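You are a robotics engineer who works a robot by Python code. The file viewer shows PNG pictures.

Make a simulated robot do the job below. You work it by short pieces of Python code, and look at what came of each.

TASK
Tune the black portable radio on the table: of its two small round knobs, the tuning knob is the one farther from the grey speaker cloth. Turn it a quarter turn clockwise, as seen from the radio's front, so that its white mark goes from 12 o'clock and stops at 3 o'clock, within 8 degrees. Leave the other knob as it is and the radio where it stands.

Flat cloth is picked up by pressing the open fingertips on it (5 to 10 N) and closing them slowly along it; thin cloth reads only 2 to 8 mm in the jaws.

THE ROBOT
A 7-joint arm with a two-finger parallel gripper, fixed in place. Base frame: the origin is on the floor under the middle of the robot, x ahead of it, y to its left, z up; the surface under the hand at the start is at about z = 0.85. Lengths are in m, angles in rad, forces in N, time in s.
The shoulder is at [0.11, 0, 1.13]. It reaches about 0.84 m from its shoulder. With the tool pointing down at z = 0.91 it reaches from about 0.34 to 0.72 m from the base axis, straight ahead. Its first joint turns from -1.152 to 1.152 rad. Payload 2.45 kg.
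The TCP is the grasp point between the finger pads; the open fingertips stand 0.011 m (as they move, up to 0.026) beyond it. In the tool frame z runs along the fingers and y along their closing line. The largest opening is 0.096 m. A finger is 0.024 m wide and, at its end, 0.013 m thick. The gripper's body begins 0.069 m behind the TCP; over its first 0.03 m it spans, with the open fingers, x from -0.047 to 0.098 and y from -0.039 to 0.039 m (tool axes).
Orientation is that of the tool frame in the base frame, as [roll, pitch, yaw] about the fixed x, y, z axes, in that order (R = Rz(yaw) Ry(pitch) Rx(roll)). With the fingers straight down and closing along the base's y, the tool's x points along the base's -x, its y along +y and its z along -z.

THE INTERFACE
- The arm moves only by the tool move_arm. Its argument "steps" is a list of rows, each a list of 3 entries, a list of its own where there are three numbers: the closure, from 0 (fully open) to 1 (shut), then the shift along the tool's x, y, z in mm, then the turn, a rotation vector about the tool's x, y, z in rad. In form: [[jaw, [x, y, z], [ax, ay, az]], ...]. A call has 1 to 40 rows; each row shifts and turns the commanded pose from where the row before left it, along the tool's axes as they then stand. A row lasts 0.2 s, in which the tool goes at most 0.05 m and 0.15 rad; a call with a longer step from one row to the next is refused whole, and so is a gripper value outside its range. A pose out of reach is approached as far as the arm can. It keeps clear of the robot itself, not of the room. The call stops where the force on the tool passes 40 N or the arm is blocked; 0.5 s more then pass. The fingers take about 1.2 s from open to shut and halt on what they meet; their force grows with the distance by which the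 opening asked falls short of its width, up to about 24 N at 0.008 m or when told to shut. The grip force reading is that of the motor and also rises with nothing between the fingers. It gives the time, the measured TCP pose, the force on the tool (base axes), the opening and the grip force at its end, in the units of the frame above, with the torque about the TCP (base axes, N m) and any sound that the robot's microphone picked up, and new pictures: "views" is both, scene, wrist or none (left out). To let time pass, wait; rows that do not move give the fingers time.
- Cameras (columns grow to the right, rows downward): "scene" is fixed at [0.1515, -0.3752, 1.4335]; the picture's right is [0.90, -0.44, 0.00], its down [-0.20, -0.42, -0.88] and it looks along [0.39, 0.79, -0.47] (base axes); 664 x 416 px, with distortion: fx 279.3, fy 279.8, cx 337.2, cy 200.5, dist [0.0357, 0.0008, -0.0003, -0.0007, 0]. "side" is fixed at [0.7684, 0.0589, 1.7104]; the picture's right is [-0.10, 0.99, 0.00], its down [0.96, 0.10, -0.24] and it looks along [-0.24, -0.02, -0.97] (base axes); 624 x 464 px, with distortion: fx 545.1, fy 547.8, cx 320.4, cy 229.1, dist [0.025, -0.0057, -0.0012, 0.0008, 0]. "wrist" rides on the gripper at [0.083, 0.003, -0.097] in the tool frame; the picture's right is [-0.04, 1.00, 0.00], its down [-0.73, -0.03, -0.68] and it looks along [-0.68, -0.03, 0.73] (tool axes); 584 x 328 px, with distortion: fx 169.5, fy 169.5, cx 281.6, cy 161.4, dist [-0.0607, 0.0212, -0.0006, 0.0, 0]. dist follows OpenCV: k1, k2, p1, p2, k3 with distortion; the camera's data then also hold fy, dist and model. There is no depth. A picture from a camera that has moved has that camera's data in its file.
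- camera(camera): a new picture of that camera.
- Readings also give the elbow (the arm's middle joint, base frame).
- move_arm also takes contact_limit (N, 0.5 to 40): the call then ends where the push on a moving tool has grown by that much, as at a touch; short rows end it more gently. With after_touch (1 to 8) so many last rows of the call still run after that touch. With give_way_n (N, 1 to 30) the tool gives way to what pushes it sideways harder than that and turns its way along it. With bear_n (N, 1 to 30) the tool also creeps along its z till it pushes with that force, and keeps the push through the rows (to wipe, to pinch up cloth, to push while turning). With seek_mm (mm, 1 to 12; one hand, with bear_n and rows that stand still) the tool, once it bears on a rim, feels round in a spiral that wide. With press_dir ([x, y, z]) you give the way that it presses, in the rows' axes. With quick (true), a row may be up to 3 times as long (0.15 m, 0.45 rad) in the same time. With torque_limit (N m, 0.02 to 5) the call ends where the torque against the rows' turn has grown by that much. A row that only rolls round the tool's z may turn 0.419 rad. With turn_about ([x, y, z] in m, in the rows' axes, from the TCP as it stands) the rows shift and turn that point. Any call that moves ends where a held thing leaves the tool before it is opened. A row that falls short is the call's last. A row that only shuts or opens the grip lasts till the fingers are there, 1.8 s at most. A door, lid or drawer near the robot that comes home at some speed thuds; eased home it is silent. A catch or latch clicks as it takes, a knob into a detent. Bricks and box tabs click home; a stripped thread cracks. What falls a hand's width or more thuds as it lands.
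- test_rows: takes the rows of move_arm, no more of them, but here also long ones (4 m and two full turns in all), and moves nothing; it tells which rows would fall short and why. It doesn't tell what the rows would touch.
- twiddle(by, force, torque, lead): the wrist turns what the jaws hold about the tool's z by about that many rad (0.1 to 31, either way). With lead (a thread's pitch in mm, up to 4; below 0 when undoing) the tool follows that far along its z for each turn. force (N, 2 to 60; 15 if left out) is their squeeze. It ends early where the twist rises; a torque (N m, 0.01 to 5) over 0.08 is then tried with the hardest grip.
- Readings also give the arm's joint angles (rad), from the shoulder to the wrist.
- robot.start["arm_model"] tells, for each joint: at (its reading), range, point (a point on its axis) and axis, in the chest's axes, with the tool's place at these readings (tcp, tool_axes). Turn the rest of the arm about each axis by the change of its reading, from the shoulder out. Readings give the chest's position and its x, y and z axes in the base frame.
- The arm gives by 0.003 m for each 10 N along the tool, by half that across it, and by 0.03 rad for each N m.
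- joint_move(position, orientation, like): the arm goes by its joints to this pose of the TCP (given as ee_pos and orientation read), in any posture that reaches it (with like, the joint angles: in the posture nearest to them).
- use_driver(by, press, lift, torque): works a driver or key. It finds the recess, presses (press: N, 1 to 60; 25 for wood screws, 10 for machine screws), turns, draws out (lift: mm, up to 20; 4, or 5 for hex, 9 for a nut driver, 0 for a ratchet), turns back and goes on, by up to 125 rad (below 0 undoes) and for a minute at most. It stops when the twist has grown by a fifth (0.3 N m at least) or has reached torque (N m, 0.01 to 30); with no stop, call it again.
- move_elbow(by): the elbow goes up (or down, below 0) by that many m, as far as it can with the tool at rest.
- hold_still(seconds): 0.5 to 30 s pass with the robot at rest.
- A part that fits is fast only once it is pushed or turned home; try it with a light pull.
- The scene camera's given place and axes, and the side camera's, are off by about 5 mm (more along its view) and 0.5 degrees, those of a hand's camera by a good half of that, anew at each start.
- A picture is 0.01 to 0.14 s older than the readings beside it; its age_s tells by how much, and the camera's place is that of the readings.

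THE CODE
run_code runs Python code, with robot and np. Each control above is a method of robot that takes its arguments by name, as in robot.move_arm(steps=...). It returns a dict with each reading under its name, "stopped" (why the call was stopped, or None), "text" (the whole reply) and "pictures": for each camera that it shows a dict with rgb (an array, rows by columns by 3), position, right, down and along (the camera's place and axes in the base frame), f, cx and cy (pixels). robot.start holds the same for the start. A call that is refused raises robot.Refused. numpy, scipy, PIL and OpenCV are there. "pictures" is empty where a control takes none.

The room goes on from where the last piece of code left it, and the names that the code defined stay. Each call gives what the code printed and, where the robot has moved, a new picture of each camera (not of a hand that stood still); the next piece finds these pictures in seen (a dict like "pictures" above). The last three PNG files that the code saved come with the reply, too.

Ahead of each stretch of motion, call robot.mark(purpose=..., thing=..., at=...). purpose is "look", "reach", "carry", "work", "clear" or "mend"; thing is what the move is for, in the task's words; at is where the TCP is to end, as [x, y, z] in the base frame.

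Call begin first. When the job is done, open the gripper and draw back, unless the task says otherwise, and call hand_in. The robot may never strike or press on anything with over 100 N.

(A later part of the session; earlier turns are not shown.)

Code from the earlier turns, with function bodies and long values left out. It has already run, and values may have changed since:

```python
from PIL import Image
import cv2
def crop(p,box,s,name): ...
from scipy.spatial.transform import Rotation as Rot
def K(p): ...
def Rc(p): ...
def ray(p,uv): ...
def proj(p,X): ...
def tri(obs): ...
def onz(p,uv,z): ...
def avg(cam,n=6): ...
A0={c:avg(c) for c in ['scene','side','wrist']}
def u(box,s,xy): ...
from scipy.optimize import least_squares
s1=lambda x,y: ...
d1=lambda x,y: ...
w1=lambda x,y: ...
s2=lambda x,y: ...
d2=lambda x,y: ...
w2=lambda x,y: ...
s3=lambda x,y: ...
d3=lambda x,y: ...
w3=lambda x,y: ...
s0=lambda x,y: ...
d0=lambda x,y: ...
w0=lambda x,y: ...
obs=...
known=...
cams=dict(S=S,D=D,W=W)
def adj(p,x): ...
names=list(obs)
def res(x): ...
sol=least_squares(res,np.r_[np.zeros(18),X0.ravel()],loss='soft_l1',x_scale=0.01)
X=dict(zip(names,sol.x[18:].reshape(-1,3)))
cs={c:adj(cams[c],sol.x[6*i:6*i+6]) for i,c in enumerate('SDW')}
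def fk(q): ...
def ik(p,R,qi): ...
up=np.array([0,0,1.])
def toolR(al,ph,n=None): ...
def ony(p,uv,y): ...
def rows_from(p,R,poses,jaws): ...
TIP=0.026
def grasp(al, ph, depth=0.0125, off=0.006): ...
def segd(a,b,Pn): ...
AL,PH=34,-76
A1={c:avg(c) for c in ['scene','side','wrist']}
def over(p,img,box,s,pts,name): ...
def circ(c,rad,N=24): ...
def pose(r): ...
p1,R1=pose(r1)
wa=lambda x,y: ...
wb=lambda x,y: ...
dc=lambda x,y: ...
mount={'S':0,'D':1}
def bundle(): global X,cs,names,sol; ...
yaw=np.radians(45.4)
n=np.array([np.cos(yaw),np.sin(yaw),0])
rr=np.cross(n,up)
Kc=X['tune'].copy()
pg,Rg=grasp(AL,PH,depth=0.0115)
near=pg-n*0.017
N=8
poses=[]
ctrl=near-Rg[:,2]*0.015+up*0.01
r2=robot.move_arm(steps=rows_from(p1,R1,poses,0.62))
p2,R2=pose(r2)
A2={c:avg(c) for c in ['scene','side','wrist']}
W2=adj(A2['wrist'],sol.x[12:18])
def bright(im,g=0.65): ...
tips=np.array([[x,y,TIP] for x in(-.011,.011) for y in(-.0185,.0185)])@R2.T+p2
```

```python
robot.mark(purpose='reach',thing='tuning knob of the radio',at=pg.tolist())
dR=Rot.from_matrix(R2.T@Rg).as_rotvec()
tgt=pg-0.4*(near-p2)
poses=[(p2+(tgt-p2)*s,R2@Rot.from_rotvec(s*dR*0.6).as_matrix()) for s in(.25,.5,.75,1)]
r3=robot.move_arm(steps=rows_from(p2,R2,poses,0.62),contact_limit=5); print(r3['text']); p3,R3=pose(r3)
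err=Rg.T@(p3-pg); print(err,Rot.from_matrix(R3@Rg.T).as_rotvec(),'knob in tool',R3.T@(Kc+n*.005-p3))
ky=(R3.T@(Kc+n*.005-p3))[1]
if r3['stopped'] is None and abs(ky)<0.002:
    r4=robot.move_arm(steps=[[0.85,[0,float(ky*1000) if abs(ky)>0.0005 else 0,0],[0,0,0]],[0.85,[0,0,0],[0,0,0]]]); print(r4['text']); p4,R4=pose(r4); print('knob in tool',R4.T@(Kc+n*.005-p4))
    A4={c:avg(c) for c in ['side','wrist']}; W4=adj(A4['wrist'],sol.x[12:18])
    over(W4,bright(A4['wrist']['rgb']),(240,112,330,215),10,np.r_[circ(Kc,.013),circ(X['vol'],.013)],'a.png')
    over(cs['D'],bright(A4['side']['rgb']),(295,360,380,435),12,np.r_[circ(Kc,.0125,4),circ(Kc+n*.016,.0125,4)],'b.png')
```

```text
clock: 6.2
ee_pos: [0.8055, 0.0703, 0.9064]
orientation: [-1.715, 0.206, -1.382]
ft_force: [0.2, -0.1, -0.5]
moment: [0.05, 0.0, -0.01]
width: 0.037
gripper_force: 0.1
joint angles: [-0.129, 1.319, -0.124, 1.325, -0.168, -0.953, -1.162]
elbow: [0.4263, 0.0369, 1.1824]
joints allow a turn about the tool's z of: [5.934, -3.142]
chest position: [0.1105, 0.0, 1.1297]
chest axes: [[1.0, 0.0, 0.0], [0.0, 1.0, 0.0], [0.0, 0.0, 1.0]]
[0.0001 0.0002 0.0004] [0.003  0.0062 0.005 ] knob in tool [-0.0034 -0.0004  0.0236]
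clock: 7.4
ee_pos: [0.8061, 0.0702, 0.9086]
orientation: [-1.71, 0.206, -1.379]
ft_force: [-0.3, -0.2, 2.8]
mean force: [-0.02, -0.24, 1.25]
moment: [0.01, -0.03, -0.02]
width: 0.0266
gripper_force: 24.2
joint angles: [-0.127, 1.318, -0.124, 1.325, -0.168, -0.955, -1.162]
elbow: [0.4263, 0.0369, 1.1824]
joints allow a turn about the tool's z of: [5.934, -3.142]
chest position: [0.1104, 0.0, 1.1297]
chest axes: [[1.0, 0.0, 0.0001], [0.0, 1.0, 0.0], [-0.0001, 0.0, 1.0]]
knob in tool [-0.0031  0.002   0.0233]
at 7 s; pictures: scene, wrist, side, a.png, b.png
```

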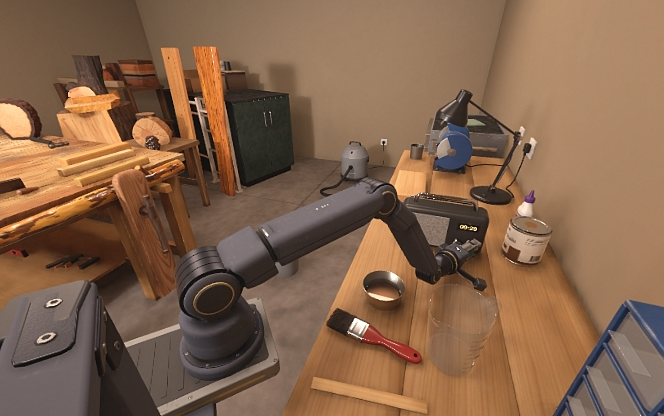

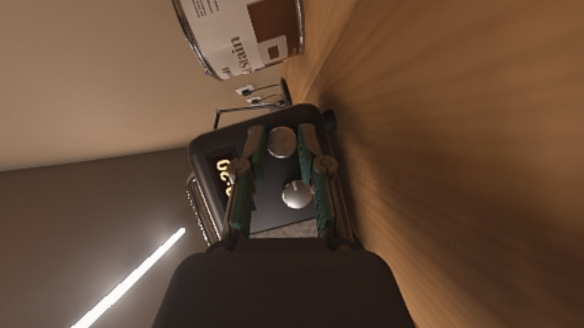

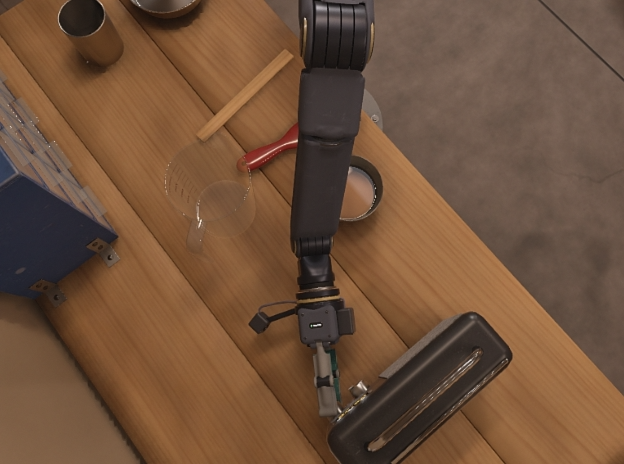

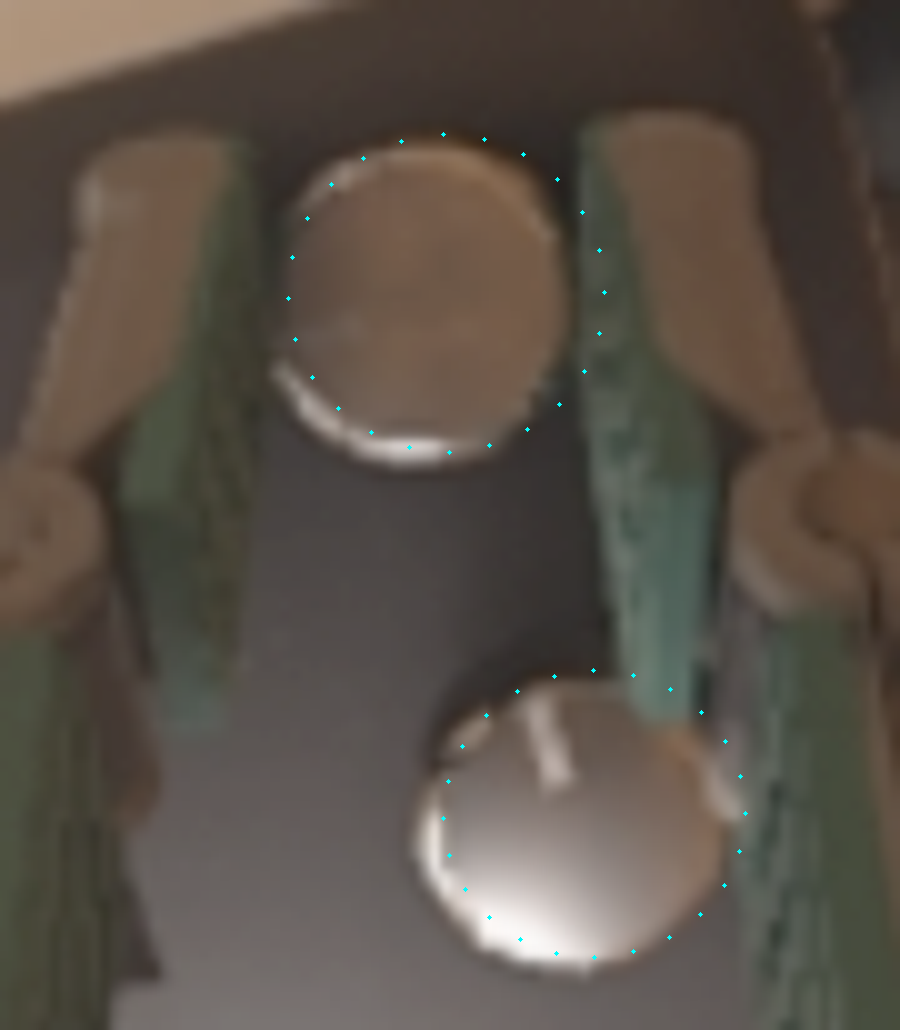

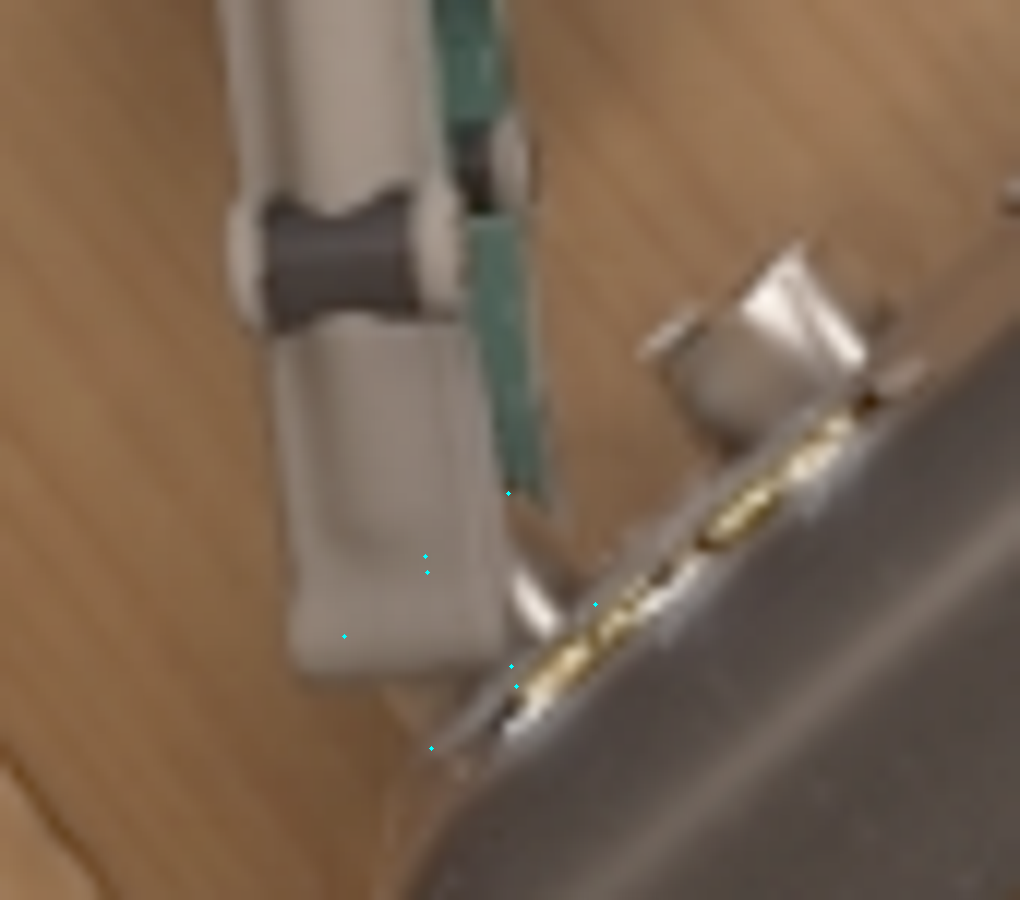

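```python
def stretch(img,box,s,name,lo=5,hi=95):
    a=img[box[1]:box[3],box[0]:box[2]].astype(float); l,h=np.percentile(a,lo,axis=(0,1)),np.percentile(a,hi,axis=(0,1))
    a=np.clip((a-l)/(h-l),0,1)*255; Image.fromarray(a.astype(np.uint8)).resize((a.shape[1]*s,a.shape[0]*s),Image.BICUBIC).save(name)
stretch(A4['wrist']['rgb'],(264,124,300,160),20,'a.png',20,93)
pf,Rf,_,_=fk(np.array(r4['joint angles']))
print(R3.T@n,R4.T@n,Rf.T@n,Rg.T@n)
nt=(R3.T@n+R4.T@n+Rf.T@n); nt/=np.linalg.norm(nt)
piv=[-0.0036,0,0.0231]
wts=np.array([.4,.8]+[1]*14+[.8,.4]); ang=np.radians(90.5)*wts/wts.sum(); print(ang.max())
turn=[[0.85,[0,0,0],(nt*a).tolist()] for a in ang]
c=p4+R4@piv; poses=[]
for a in np.cumsum(ang):
    Rn=R4@Rot.from_rotvec(nt*a).as_matrix(); poses.append((c-Rn@piv,Rn))
pend,Rend=poses[-1]
print(robot.test_rows(steps=rows_from(p4,R4,poses,0.85))['text'],pend)
```

```text
[-0.5556 -0.0034  0.8314] [-0.5532  0.      0.8331] [-0.555   0.0004  0.8318] [-0.5592 -0.      0.829 ]
0.09631237640578466
every row is in reach [0.8147 0.0618 0.9157]
at 7 s; pictures: scene, wrist, side, a.png
```

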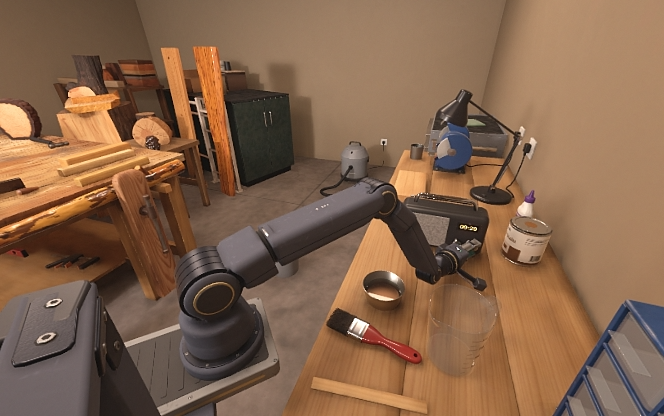

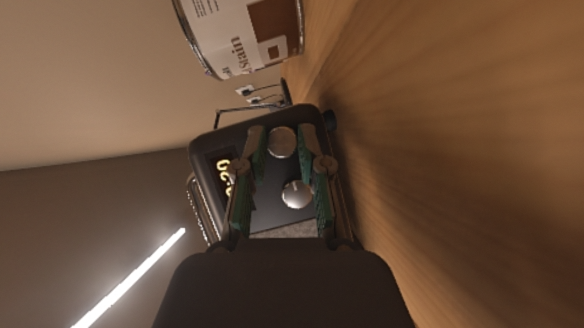

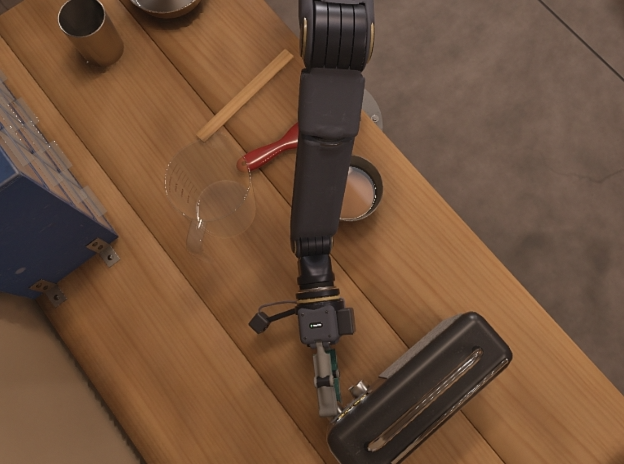

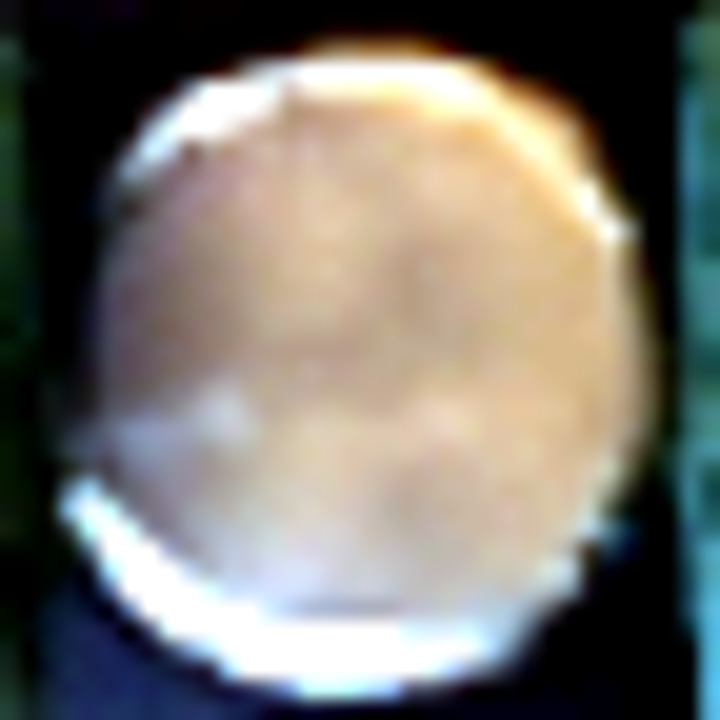

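```python
robot.mark(purpose='work',thing='tuning knob of the radio',at=pend.tolist())
r5=robot.move_arm(steps=turn,turn_about=piv,contact_limit=12,torque_limit=0.6); print(r5['text']); p5,R5=pose(r5)
rv=Rot.from_matrix(R5@R4.T).as_rotvec(); print(np.degrees(rv@n),rv,'pivot',p5+R5@piv,Kc+n*.005)
A5={c:avg(c) for c in ['scene','side','wrist']}; W5=adj(A5['wrist'],sol.x[12:18])
over(W5,bright(A5['wrist']['rgb']),(200,95,330,195),8,np.r_[circ(Kc,.013,12),circ(X['vol'],.013,12)],'a.png')
over(cs['D'],bright(A5['side']['rgb']),(295,360,380,435),12,np.r_[circ(Kc,.0125,4),circ(Kc+n*.016,.0125,4)],'b.png')
```

```text
clock: 11.4
ee_pos: [0.8129, 0.0612, 0.9152]
orientation: [2.688, 0.932, -2.72]
ft_force: [-3.7, 0.2, 1.0]
moment: [-0.05, 0.1, 0.04]
width: 0.0266
gripper_force: 23.2
joint angles: [0.161, 1.489, 0.049, 0.51, -2.037, -0.963, 1.728]
elbow: [0.4309, -0.0523, 1.1308]
joints allow a turn about the tool's z of: [1.222, -4.887]
chest position: [0.1104, 0.0, 1.1297]
chest axes: [[1.0, 0.0, 0.0001], [0.0, 1.0, 0.0], [-0.0001, 0.0, 1.0]]
heard: click
90.93162137018558 [1.1114 1.1329 0.0004] pivot [0.8259 0.0781 0.9057] [0.8277 0.0786 0.9041]
at 11 s; pictures: scene, wrist, side, a.png, b.png
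```

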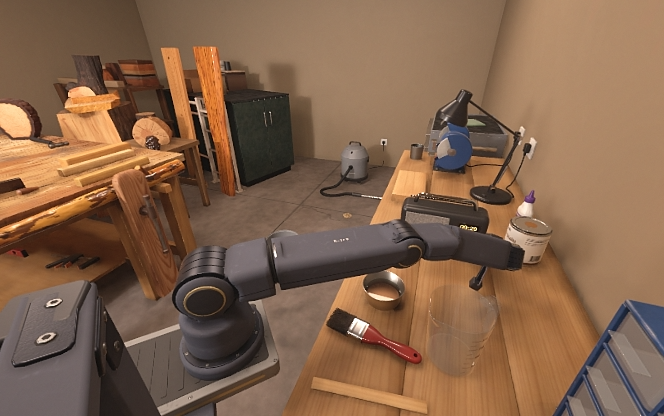

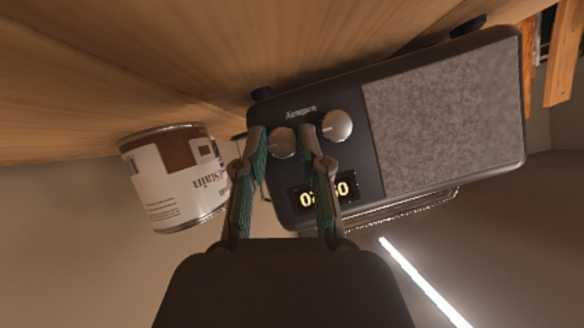

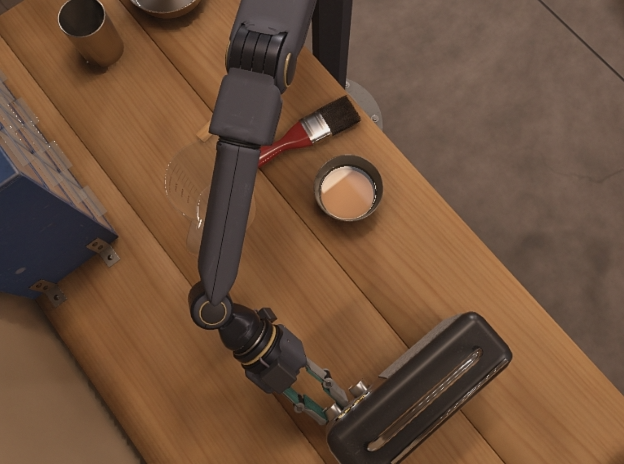

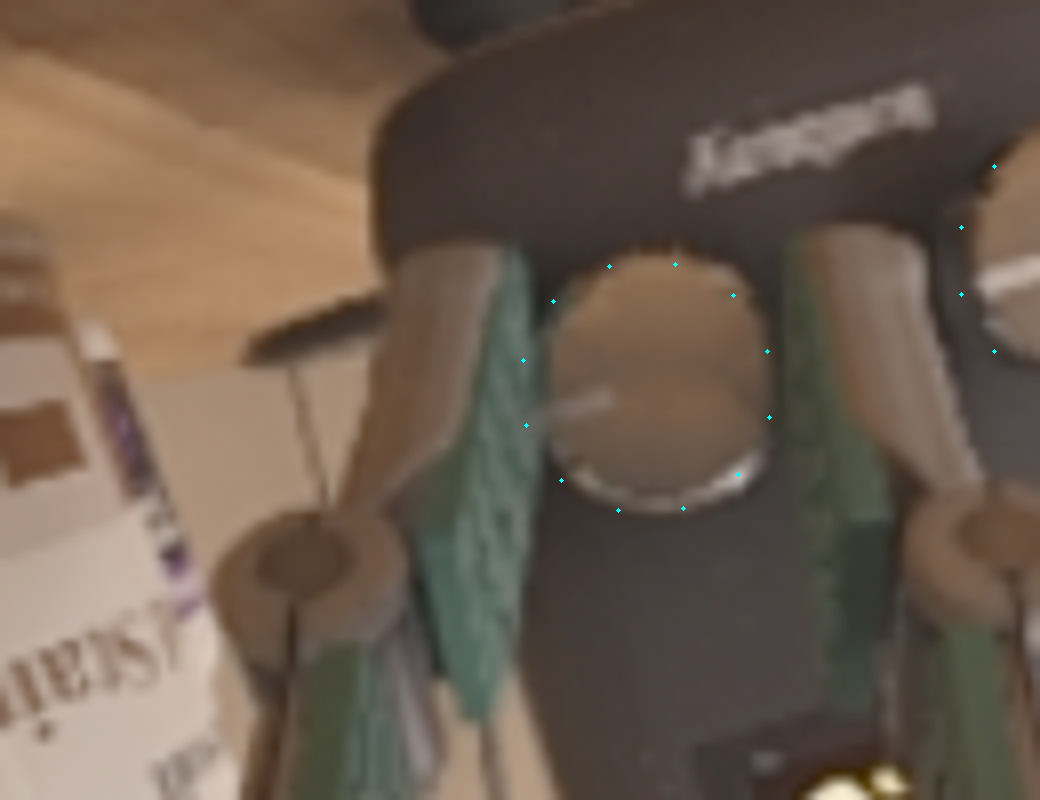

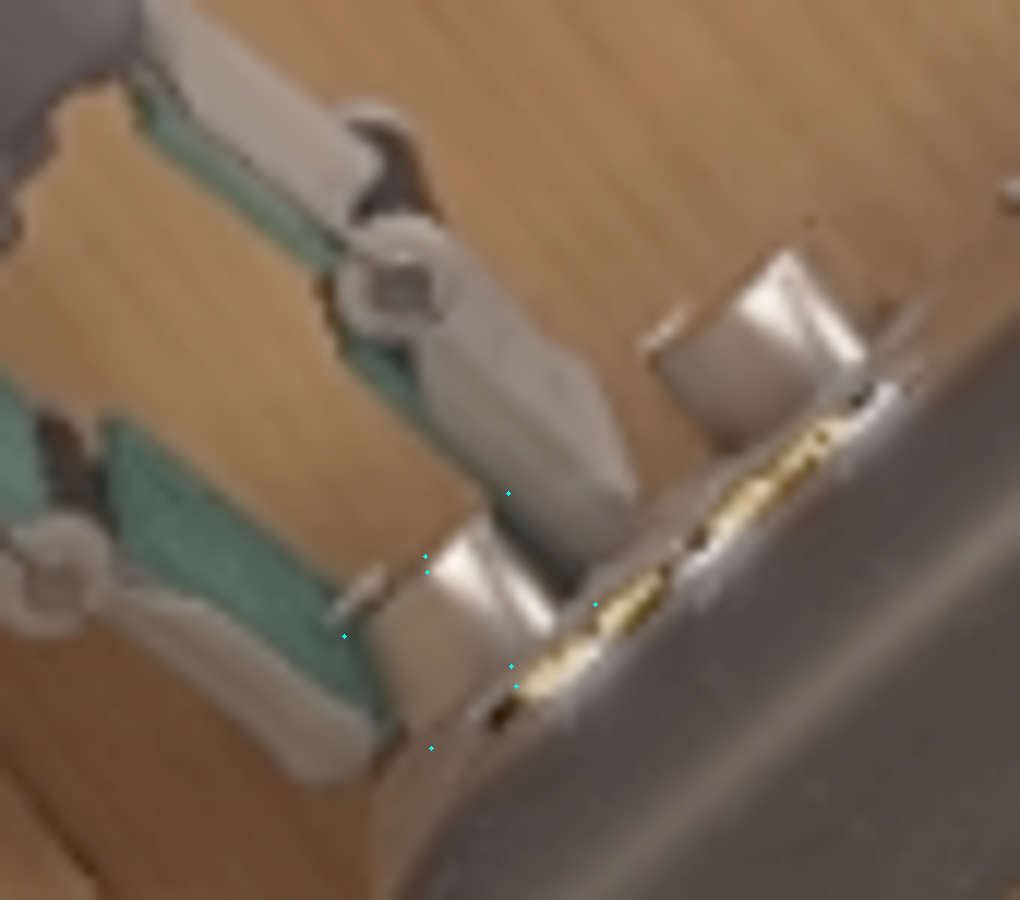

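```python
out=p5-n*0.06+up*0.085
robot.mark(purpose='clear',thing='tuning knob of the radio',at=out.tolist())
offs=[(.006,.002),(.016,.007),(.028,.017),(.040,.034),(.050,.055),(.057,.075),(.06,.085)]
poses=[(p5-n*a+up*b,R5) for a,b in offs]
steps=[[0.655,[0,0,0],[0,0,0]],[0.655,[0,0,0],[0,0,0]]]+rows_from(p5,R5,poses,[.655]*4+[0,0,0])
r6=robot.move_arm(steps=steps); print(r6['text']); p6,R6=pose(r6)
A6={c:avg(c) for c in ['scene','side','wrist']}; W6=adj(A6['wrist'],sol.x[12:18])
def rect(p,img):
    a,b=np.meshgrid(np.arange(-.075,.03,.00012),np.arange(.025,-.025,-.00012))
    uv=proj(p,Kc+a.reshape(-1,1)*rr+b.reshape(-1,1)*up).reshape(a.shape+(2,)).astype(np.float32)
    return cv2.remap(bright(img),uv[...,0],uv[...,1],cv2.INTER_CUBIC)
Image.fromarray(np.vstack([rect(W2,A2['wrist']['rgb']),rect(W6,A6['wrist']['rgb'])])).save('a.png')
Image.fromarray(np.hstack([np.array(Image.fromarray(bright(A['side']['rgb'])).crop((310,300,530,464)).resize((660,492),Image.BICUBIC)) for A in(A0,A6)])).save('b.png')
Image.fromarray(np.clip(np.abs(A6['side']['rgb'].astype(int)-A0['side']['rgb'])*4,0,255).astype(np.uint8)).save('c.png')
```

```text
clock: 14.5
ee_pos: [0.7711, 0.0199, 1.0004]
orientation: [2.694, 0.941, -2.718]
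ft_force: [0.8, -0.5, -0.1]
moment: [0.02, 0.03, 0.04]
width: 0.0959
gripper_force: 0.1
joint angles: [0.26, 1.119, 0.063, 1.002, -1.979, -0.965, 1.559]
elbow: [0.4025, -0.077, 1.2458]
joints allow a turn about the tool's z of: [1.396, -4.887]
chest position: [0.1105, 0.0, 1.1297]
chest axes: [[1.0, 0.0, 0.0], [0.0, 1.0, 0.0], [0.0, 0.0, 1.0]]
at 15 s; pictures: scene, wrist, side, a.png, b.png, c.png
```

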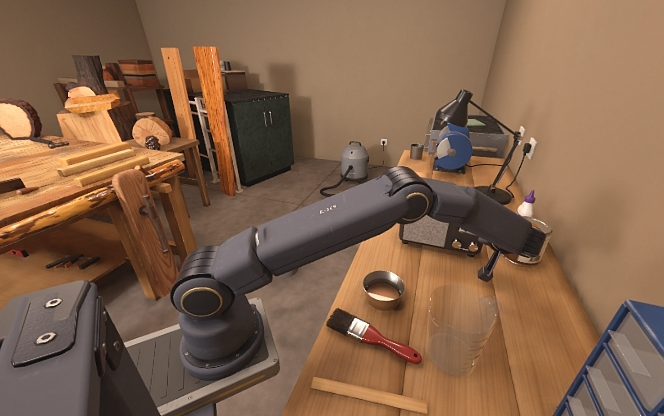

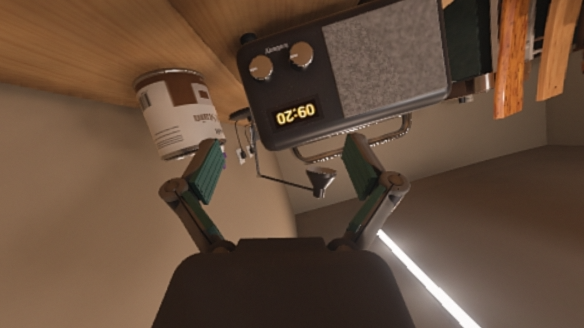

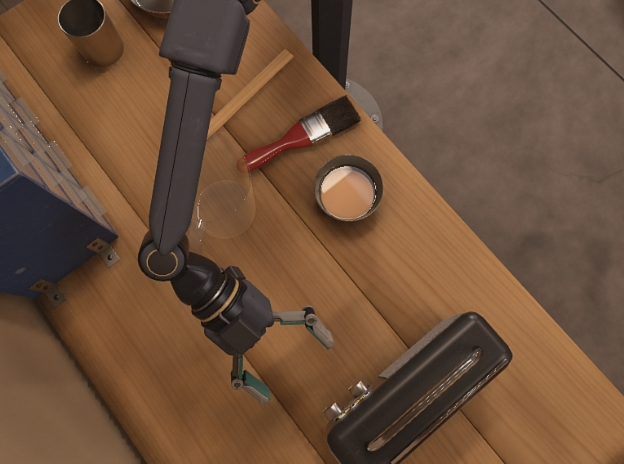

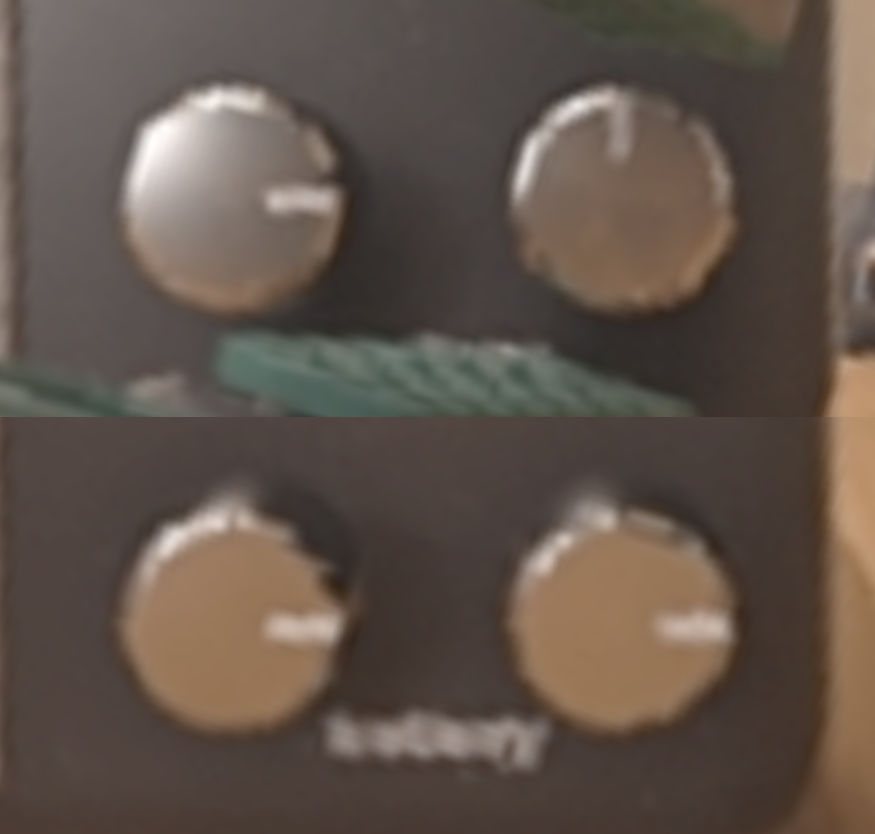

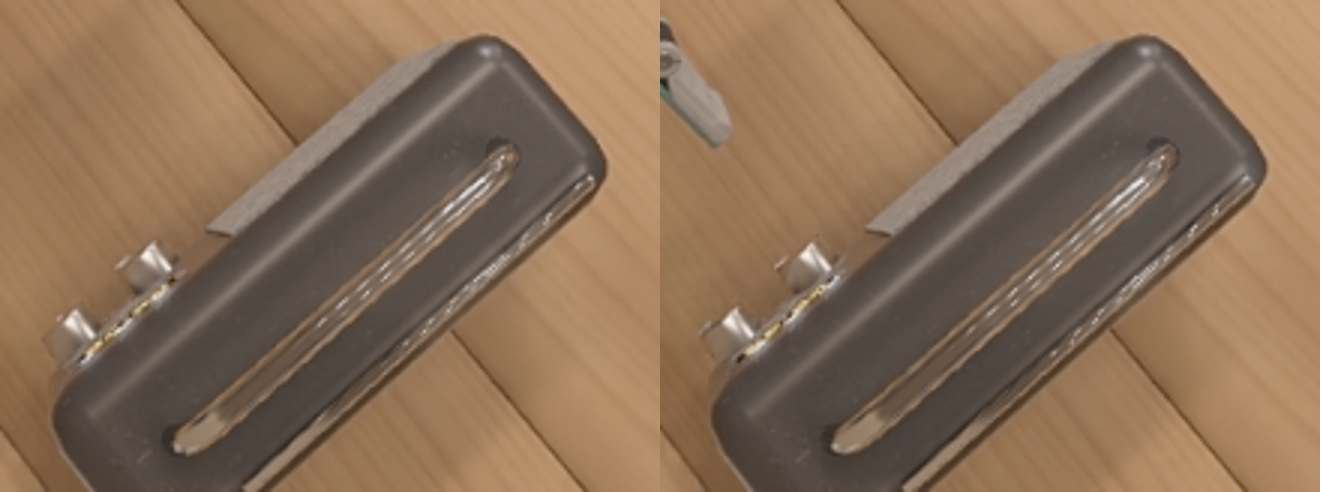

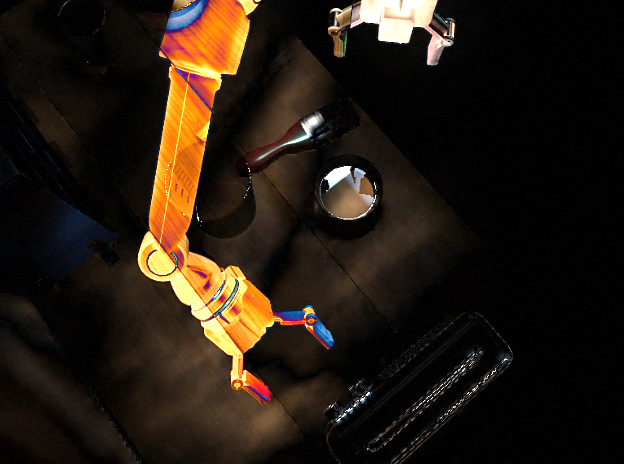

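Request:
hand_in()

```text
Handed in.
```

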